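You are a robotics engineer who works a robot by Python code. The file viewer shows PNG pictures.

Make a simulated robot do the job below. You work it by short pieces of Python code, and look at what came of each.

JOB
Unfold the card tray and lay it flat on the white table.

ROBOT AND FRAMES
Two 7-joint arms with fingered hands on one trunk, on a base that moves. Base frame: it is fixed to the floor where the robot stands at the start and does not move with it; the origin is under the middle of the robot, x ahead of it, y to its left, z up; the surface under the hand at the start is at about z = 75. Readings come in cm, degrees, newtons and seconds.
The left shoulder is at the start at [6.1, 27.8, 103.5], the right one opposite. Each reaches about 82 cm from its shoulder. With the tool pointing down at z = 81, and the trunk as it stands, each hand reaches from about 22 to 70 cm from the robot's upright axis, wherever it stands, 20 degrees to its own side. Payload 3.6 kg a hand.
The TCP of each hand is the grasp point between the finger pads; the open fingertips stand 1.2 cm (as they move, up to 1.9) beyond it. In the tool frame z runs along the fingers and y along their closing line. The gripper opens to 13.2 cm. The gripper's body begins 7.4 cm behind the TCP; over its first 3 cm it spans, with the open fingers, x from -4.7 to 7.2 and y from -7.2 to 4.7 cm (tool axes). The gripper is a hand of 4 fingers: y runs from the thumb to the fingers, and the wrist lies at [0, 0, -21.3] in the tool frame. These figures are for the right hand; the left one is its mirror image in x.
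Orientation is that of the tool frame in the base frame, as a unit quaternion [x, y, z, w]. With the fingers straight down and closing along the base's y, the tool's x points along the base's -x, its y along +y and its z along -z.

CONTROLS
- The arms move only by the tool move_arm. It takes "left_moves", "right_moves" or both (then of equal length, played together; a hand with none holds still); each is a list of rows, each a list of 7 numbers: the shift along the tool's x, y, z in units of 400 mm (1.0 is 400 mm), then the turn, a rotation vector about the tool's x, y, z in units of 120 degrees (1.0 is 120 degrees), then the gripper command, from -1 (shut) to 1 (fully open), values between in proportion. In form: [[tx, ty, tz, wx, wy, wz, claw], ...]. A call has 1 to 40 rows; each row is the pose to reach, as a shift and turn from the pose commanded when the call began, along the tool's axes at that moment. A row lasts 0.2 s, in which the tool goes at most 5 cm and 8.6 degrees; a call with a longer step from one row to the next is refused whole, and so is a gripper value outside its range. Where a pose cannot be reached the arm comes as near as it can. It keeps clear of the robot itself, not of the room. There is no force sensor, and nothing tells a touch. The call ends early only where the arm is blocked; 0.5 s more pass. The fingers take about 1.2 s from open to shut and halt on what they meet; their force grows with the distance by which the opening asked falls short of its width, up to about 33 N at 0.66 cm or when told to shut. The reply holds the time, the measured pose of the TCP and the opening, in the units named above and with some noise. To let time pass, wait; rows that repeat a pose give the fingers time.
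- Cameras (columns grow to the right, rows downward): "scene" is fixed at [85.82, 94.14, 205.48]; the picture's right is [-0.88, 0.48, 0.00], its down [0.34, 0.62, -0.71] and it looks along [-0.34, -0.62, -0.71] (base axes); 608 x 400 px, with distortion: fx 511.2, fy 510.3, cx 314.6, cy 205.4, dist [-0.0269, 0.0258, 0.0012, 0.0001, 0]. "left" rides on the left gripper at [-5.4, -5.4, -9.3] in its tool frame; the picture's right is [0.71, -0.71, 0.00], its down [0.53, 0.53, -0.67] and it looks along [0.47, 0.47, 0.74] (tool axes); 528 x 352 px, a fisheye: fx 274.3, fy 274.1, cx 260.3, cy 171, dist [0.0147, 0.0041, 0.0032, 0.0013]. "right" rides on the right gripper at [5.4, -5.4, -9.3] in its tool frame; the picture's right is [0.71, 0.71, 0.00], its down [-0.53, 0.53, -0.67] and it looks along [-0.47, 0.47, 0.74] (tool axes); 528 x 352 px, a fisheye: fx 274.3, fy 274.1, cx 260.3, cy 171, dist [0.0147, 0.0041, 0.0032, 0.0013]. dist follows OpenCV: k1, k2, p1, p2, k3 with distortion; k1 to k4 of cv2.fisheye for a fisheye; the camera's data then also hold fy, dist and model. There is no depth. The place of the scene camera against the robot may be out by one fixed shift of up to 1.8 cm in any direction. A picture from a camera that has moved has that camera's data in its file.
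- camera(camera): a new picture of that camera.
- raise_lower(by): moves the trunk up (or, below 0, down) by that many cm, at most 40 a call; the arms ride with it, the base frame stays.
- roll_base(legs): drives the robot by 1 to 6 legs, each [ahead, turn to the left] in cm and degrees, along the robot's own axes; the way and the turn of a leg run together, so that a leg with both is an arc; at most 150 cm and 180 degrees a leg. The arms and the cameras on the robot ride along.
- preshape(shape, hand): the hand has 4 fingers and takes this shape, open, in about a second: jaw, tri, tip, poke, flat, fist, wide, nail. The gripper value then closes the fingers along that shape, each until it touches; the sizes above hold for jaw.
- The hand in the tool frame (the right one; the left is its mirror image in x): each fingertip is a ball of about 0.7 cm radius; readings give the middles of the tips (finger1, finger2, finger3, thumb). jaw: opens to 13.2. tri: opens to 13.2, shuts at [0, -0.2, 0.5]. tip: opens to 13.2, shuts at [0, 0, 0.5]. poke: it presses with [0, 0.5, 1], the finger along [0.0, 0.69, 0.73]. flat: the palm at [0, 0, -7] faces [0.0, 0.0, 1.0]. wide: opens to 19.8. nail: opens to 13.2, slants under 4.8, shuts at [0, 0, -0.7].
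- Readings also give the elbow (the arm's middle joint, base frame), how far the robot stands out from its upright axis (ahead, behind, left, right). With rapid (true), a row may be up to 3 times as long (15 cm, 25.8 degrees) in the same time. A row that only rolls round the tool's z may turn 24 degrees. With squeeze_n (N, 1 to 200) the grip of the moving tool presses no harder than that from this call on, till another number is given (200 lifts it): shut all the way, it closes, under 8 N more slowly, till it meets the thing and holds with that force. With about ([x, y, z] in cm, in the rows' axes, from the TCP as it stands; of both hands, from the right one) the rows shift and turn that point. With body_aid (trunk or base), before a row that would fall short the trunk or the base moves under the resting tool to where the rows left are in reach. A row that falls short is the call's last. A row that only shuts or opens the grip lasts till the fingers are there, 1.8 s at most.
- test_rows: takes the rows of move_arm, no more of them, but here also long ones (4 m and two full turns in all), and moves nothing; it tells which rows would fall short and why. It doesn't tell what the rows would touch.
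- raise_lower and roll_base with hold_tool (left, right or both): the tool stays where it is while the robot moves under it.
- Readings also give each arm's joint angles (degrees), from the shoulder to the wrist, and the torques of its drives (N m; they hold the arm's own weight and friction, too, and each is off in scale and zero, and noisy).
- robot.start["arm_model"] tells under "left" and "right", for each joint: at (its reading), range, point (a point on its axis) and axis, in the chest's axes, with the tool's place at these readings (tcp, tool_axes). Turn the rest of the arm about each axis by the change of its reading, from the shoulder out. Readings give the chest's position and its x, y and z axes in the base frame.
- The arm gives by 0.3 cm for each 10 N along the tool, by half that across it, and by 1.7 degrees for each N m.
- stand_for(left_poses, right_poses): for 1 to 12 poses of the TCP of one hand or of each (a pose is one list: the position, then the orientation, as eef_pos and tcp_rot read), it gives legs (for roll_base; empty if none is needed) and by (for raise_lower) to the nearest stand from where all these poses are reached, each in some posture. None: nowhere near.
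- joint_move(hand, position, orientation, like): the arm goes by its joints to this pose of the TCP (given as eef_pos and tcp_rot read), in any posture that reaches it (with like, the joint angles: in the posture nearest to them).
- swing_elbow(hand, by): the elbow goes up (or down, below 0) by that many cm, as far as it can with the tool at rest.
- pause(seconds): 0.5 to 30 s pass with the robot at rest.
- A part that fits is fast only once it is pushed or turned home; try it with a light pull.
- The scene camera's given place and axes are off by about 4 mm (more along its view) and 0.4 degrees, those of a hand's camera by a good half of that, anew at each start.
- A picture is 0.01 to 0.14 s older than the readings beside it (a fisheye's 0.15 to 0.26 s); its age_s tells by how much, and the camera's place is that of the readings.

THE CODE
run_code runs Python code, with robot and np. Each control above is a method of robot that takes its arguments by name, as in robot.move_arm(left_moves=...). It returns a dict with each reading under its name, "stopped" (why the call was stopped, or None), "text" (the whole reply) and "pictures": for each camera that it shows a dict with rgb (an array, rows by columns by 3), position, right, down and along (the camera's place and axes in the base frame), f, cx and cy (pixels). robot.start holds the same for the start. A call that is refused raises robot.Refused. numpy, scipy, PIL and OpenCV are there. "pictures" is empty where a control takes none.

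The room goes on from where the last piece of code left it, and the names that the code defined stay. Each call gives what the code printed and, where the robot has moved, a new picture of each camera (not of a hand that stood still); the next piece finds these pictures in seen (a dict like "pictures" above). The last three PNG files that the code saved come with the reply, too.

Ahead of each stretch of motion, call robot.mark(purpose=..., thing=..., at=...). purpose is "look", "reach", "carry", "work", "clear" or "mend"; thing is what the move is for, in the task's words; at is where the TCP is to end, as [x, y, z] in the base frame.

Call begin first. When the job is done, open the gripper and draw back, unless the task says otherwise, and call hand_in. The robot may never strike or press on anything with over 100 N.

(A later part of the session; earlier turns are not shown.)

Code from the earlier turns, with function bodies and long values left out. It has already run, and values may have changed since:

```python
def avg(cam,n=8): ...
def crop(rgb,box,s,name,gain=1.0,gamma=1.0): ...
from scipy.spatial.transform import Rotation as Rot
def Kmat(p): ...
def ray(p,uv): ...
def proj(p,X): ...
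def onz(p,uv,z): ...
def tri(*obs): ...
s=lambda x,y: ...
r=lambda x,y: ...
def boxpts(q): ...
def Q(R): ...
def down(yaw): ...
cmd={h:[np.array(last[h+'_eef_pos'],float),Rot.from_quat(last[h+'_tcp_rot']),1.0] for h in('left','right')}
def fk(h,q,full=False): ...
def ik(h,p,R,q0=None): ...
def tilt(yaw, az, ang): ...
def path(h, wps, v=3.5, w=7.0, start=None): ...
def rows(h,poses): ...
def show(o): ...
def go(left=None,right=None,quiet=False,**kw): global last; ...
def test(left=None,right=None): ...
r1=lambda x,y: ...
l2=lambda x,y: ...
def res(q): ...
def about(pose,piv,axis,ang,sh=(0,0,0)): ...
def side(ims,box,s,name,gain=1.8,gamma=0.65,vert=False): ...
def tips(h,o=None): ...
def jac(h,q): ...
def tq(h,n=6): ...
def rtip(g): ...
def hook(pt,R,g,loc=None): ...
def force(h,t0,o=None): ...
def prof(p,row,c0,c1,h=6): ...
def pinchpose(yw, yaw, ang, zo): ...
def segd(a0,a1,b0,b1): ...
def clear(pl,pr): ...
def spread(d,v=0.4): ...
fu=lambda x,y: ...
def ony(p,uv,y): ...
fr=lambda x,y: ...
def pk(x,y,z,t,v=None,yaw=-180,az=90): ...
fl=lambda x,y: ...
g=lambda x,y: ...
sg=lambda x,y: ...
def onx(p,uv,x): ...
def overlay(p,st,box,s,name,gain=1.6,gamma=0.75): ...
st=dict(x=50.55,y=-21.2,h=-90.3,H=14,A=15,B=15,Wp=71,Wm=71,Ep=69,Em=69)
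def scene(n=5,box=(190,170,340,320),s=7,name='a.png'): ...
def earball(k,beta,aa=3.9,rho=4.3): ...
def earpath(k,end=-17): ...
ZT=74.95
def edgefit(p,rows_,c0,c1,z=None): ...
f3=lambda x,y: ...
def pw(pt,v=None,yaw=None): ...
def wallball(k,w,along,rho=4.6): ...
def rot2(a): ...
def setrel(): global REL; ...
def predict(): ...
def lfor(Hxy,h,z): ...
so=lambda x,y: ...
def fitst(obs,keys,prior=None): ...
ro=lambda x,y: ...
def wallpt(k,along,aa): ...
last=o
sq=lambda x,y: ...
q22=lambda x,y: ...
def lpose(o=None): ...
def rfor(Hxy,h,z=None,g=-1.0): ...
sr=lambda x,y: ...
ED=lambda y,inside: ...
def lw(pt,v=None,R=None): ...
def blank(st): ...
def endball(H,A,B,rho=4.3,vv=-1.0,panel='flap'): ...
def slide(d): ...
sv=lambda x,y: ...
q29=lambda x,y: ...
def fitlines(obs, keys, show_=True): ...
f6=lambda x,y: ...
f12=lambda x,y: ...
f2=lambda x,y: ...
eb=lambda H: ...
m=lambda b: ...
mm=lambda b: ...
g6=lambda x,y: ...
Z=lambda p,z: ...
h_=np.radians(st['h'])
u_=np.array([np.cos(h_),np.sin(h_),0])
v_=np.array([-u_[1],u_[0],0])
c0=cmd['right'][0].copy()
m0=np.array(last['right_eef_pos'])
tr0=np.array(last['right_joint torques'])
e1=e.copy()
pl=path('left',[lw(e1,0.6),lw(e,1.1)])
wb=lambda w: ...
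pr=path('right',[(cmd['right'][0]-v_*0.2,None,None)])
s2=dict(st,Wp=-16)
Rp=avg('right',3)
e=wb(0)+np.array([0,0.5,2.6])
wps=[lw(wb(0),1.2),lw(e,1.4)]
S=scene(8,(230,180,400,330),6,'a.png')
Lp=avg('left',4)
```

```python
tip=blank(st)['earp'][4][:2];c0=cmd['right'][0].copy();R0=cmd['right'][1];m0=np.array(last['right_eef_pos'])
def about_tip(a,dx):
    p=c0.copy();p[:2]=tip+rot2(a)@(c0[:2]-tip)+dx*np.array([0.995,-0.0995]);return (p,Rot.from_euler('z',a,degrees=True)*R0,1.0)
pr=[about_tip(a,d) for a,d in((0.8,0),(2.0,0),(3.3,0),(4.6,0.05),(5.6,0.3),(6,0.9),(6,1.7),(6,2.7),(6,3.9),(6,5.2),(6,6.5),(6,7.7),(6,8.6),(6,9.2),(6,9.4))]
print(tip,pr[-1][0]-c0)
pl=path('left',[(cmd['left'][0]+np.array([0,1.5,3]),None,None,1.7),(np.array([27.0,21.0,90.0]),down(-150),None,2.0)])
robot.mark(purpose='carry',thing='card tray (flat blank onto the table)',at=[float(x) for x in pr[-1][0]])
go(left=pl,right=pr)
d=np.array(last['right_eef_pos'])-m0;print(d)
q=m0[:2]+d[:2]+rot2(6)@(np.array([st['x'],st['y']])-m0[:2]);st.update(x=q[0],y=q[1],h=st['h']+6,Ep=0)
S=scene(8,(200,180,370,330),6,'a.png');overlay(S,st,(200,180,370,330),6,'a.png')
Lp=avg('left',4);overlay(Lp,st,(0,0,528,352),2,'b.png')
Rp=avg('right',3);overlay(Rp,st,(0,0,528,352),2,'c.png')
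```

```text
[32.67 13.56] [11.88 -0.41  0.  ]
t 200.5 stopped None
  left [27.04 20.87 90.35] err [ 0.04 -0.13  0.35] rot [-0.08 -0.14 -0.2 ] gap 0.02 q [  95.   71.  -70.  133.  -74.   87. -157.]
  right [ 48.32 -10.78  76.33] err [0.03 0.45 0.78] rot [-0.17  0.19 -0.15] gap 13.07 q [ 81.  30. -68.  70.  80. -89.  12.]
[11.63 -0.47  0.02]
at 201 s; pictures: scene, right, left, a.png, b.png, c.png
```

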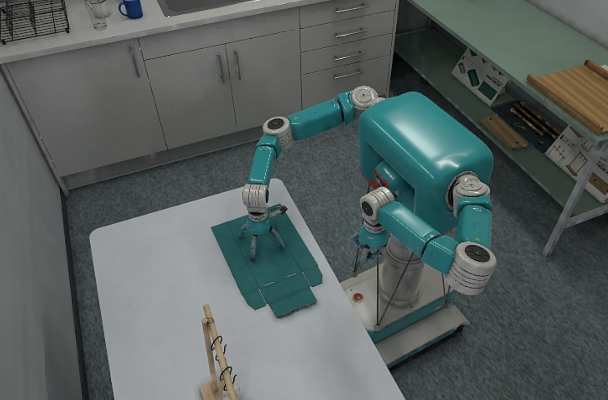

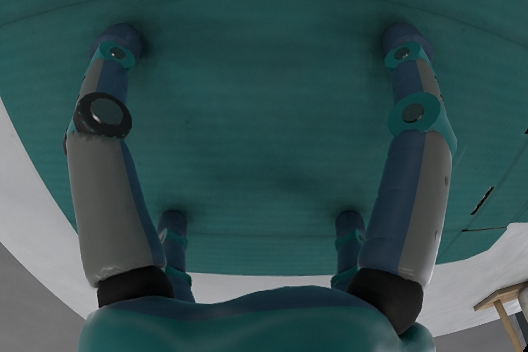

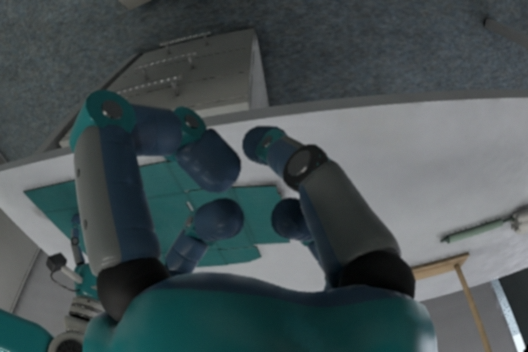

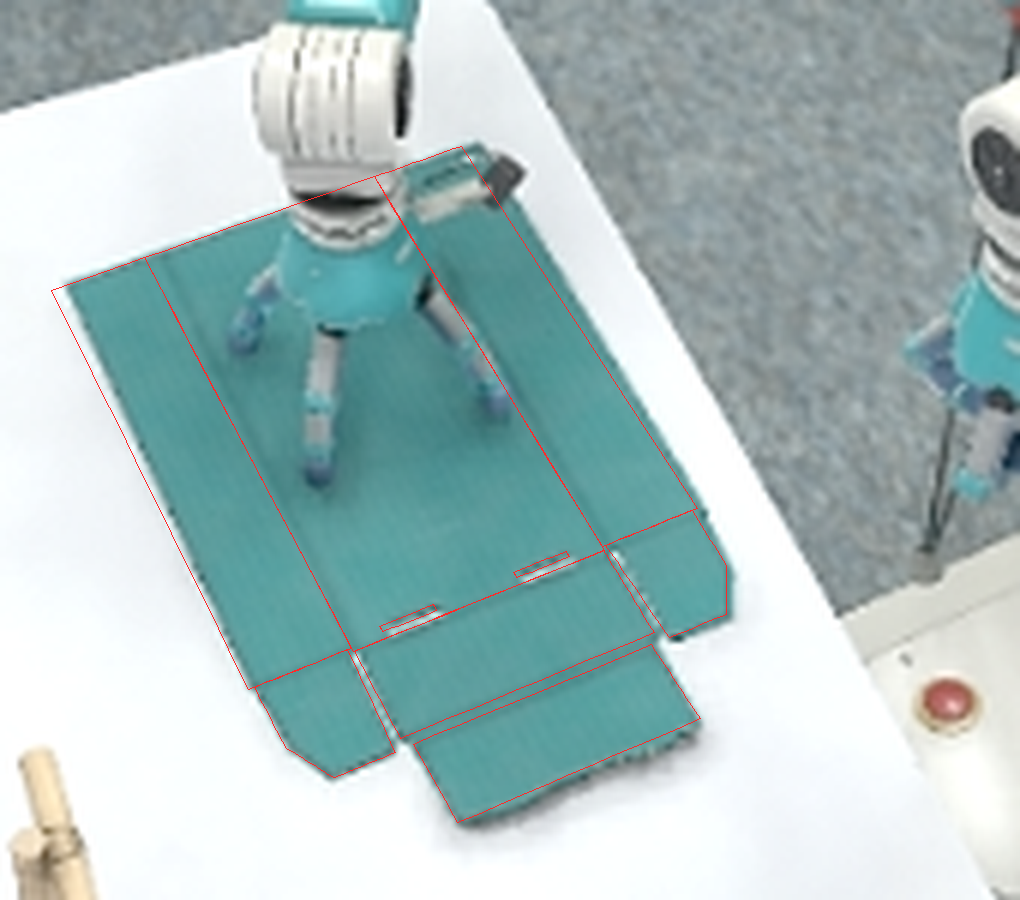

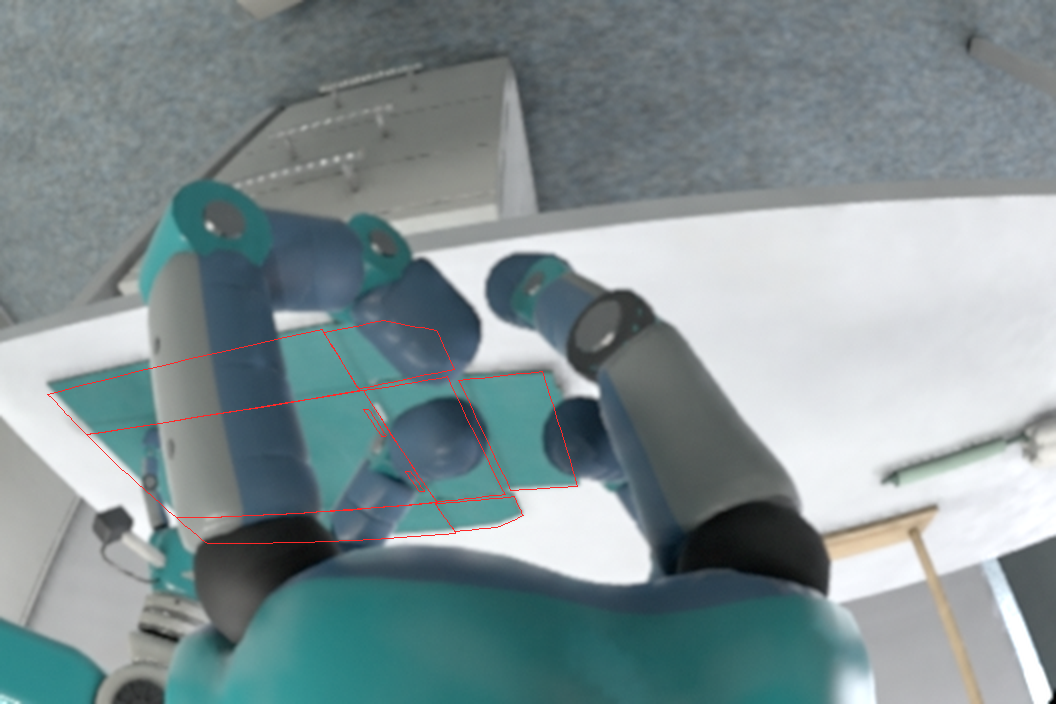

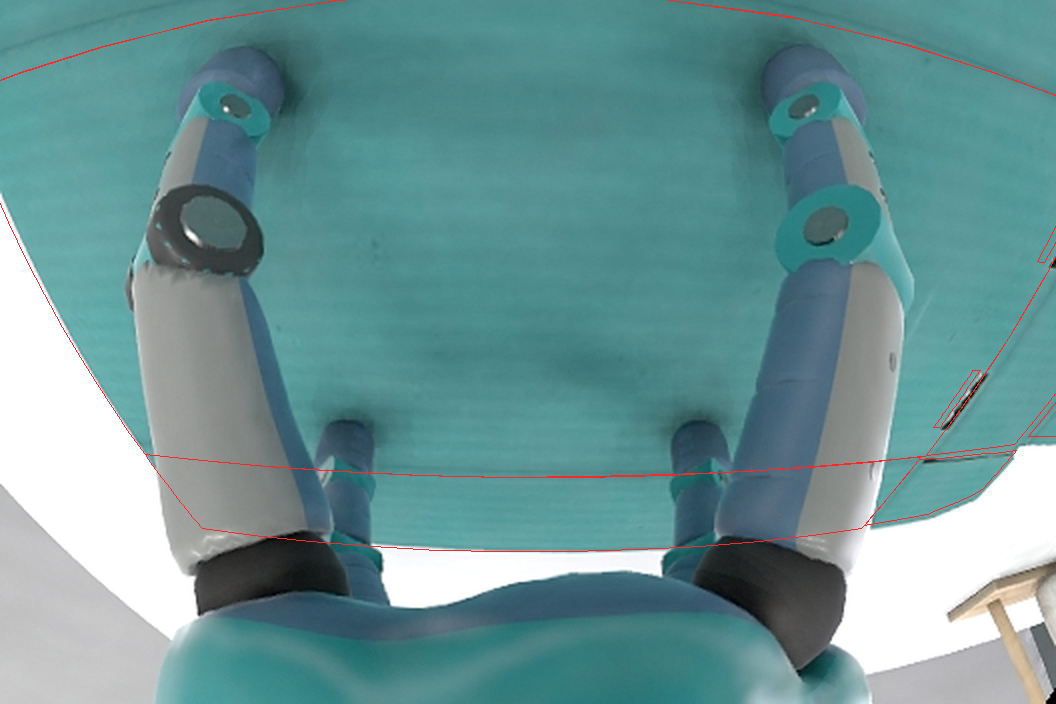

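```python
c0=cmd['right'][0].copy()
pr=path('right',[(c0+np.array([-0.15,0,1.2]),None,None,0.6),(c0+np.array([-0.6,-0.5,4.0]),None,None,1.5),(np.array([41.0,-16.5,87.5]),None,None,3.0),(np.array([33.0,-21.0,91.0]),None,None,3.0)])
robot.mark(purpose='clear',thing='card tray',at=[float(x) for x in pr[-1][0]])
go(right=pr)
last=robot.preshape(shape='jaw',hand='left');cmd['left'][2]=1.0;show(last)
S=scene(10,(195,190,340,330),7,'a.png')
Lp=avg('left',5);Rp=avg('right',5)
crop(Lp['rgb'],(0,100,330,310),3,'b.png',1.6,0.75);crop(Rp['rgb'],(150,80,528,340),3,'c.png',1.6,0.75)
```

```text
t 203.6 stopped None
  left [27.05 20.84 90.31] err [ 0.05 -0.16  0.31] rot [-0.08 -0.14 -0.2 ] gap 0.02 q [  95.   71.  -70.  133.  -74.   87. -157.]
  right [ 33.2  -20.84  90.87] err [ 0.2   0.16 -0.13] rot [-0.04 -0.11 -0.3 ] gap 13.19 q [  83.   62.  -56.  119.  100. -100.   32.]
t 204.5 stopped None
  left [27.07 20.84 90.32] err [ 0.07 -0.16  0.32] rot [-0.08 -0.14 -0.2 ] gap 13.01 q [  95.   71.  -70.  133.  -74.   87. -157.]
  right [ 33.26 -20.74  90.68] err [ 0.26  0.26 -0.32] rot [ 0.   0.  -0.3] gap 13.19 q [  83.   62.  -56.  119.  100. -100.   32.]
at 204 s; pictures: scene, right, left, a.png, b.png, c.png
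```

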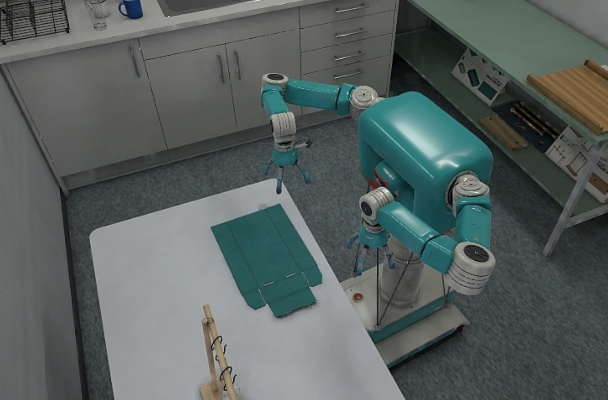

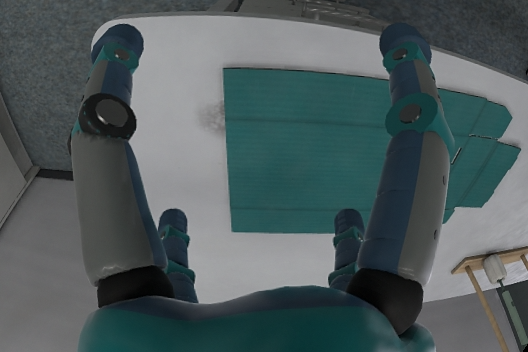

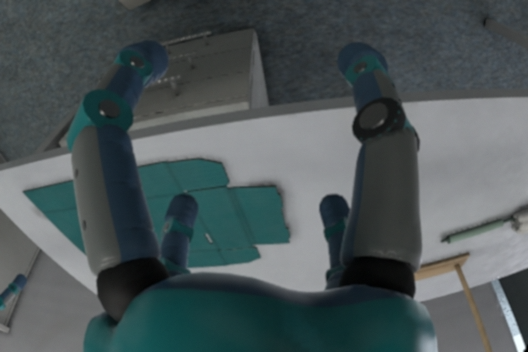

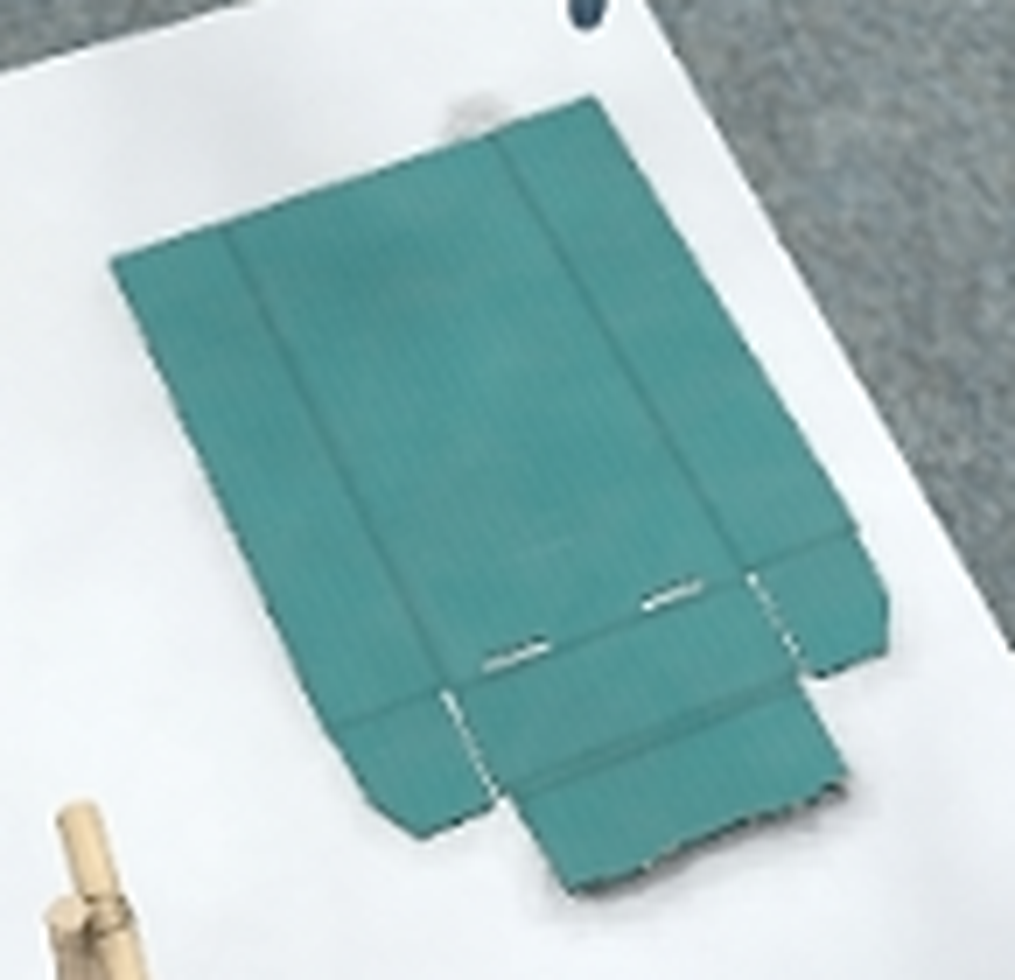

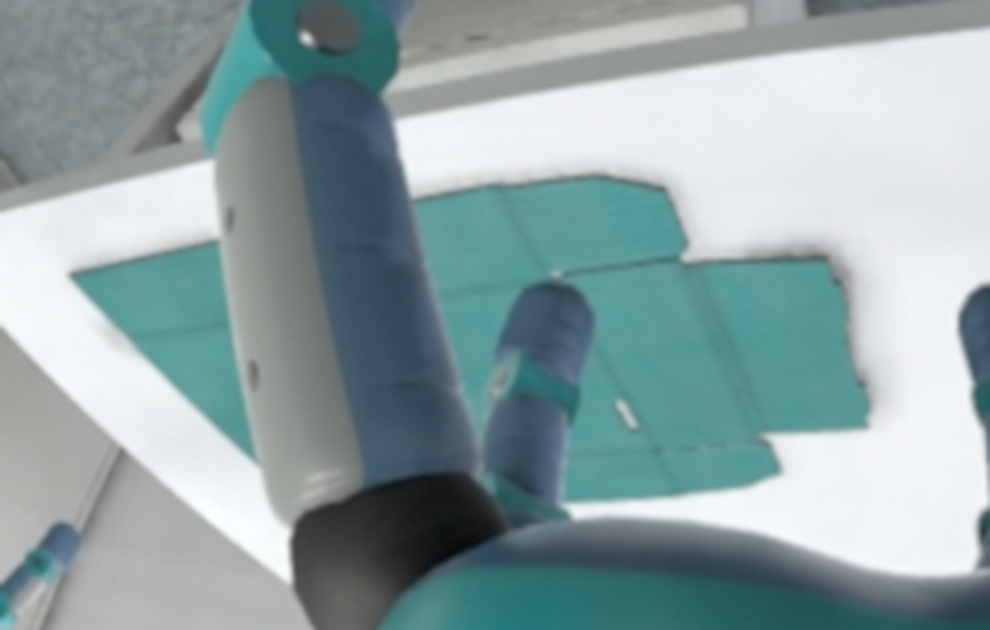

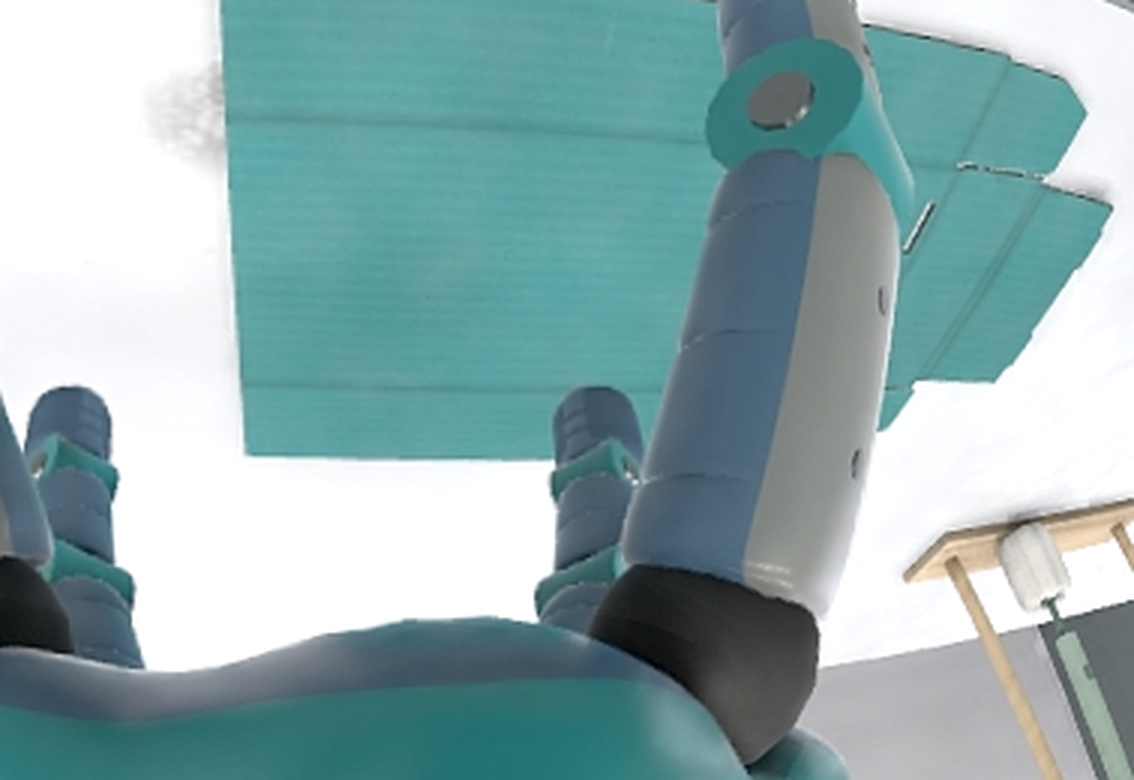

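```python
g7=lambda x,y:(x/7+195-.5,y/7+190-.5);l3=lambda x,y:(x/3-.5,y/3+100-.5);r3=lambda x,y:(x/3+150-.5,y/3+80-.5)
obs=[(S,'wallm',2,g7(111,262)),(S,'wallp',2,g7(592,95)),(S,'flap',2,g7(570,890)),(S,'flap',3,g7(849,778)),(S,'earm',3,g7(421,838)),(S,'earp',3,g7(888,655)),(S,'end',2,g7(503,795)),
     (Lp,'wallp',2,l3(70,275)),(Lp,'flap',3,l3(828,260)),(Lp,'flap',2,l3(867,428)),(Lp,'earp',3,l3(666,188)),(Lp,'earm',3,l3(781,472)),(Lp,'end',3,l3(686,262)),
     (Rp,'wallm',2,r3(246,455)),(Rp,'flap',3,r3(1112,207)),(Rp,'flap',2,r3(995,382)),(Rp,'earp',3,r3(1087,113)),(Rp,'wallp',2,(222.5,68.5)),(Rp,'end',3,r3(1044,178))]
st.update(fitlines(obs,['x','y','h','H','B','Wp','Wm','Ep','Em']))
B_=blank(st);P_=np.array([q for k,v in B_.items() if not k.startswith(('fr','slot')) for q in v])
print('highest above table',P_[:,2].max()-ZT,'min inside edge',((P_[:,0]-32.3-0.1*P_[:,1])*0.995).min())
S0=robot.start['pictures']['scene']
side([S0,S],(60,150,440,400),2,'a.png',1.4,0.8,True)
```

```text
{'x': 49.21, 'y': 5.95, 'h': -273.02, 'H': 1.19, 'B': 4.79, 'Wp': -0.39, 'Wm': 0.25, 'Ep': 0.95, 'Em': -0.37} [ 0.3 -0.1  0.3  1.1 -0.5 -0.1  0.6 -0.6  0.5 -0.  -0.1 -0.1 -0.1 -0.5 -0.6  0.4 -0.2 -0.4  1.4  1.5  1.3  1.2  2.  -0.  -1.1  0.2 -0.  -0.   0.5 -1.5 -0.7
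 -0.3 -0.8 -0.5 -0.6 -0.6 -1.   0.1]
highest above table 0.9616755674088893 min inside edge 3.405880070606151
at 204 s; pictures: a.png
```

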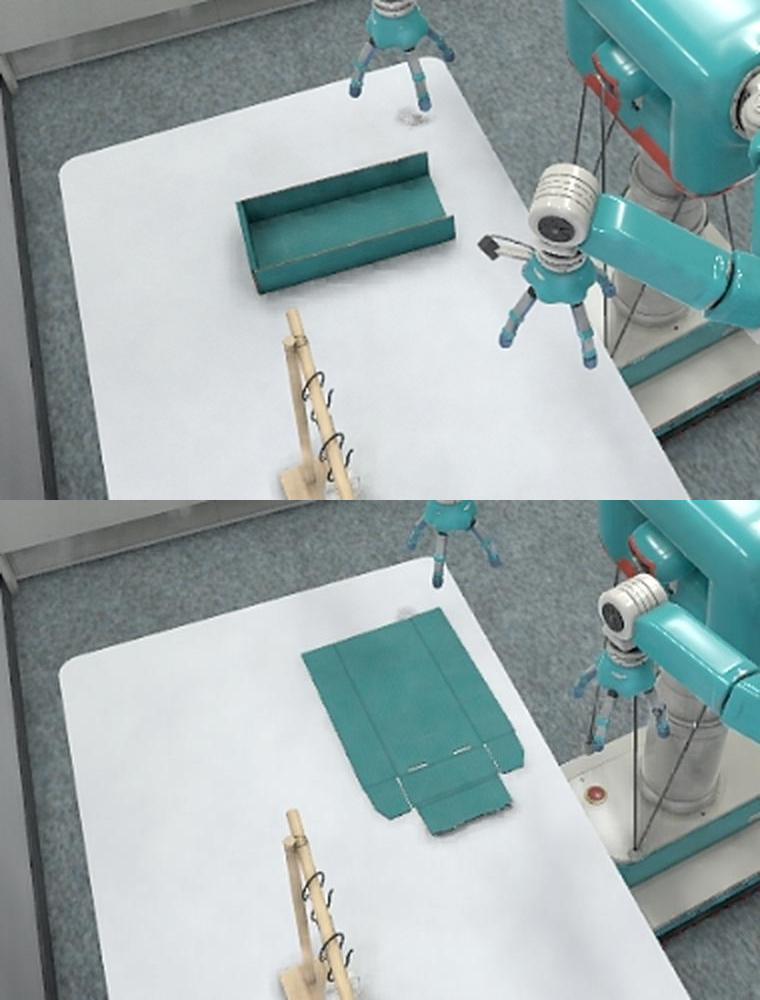

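Request:
hand_in()

```text
Handed in.
```

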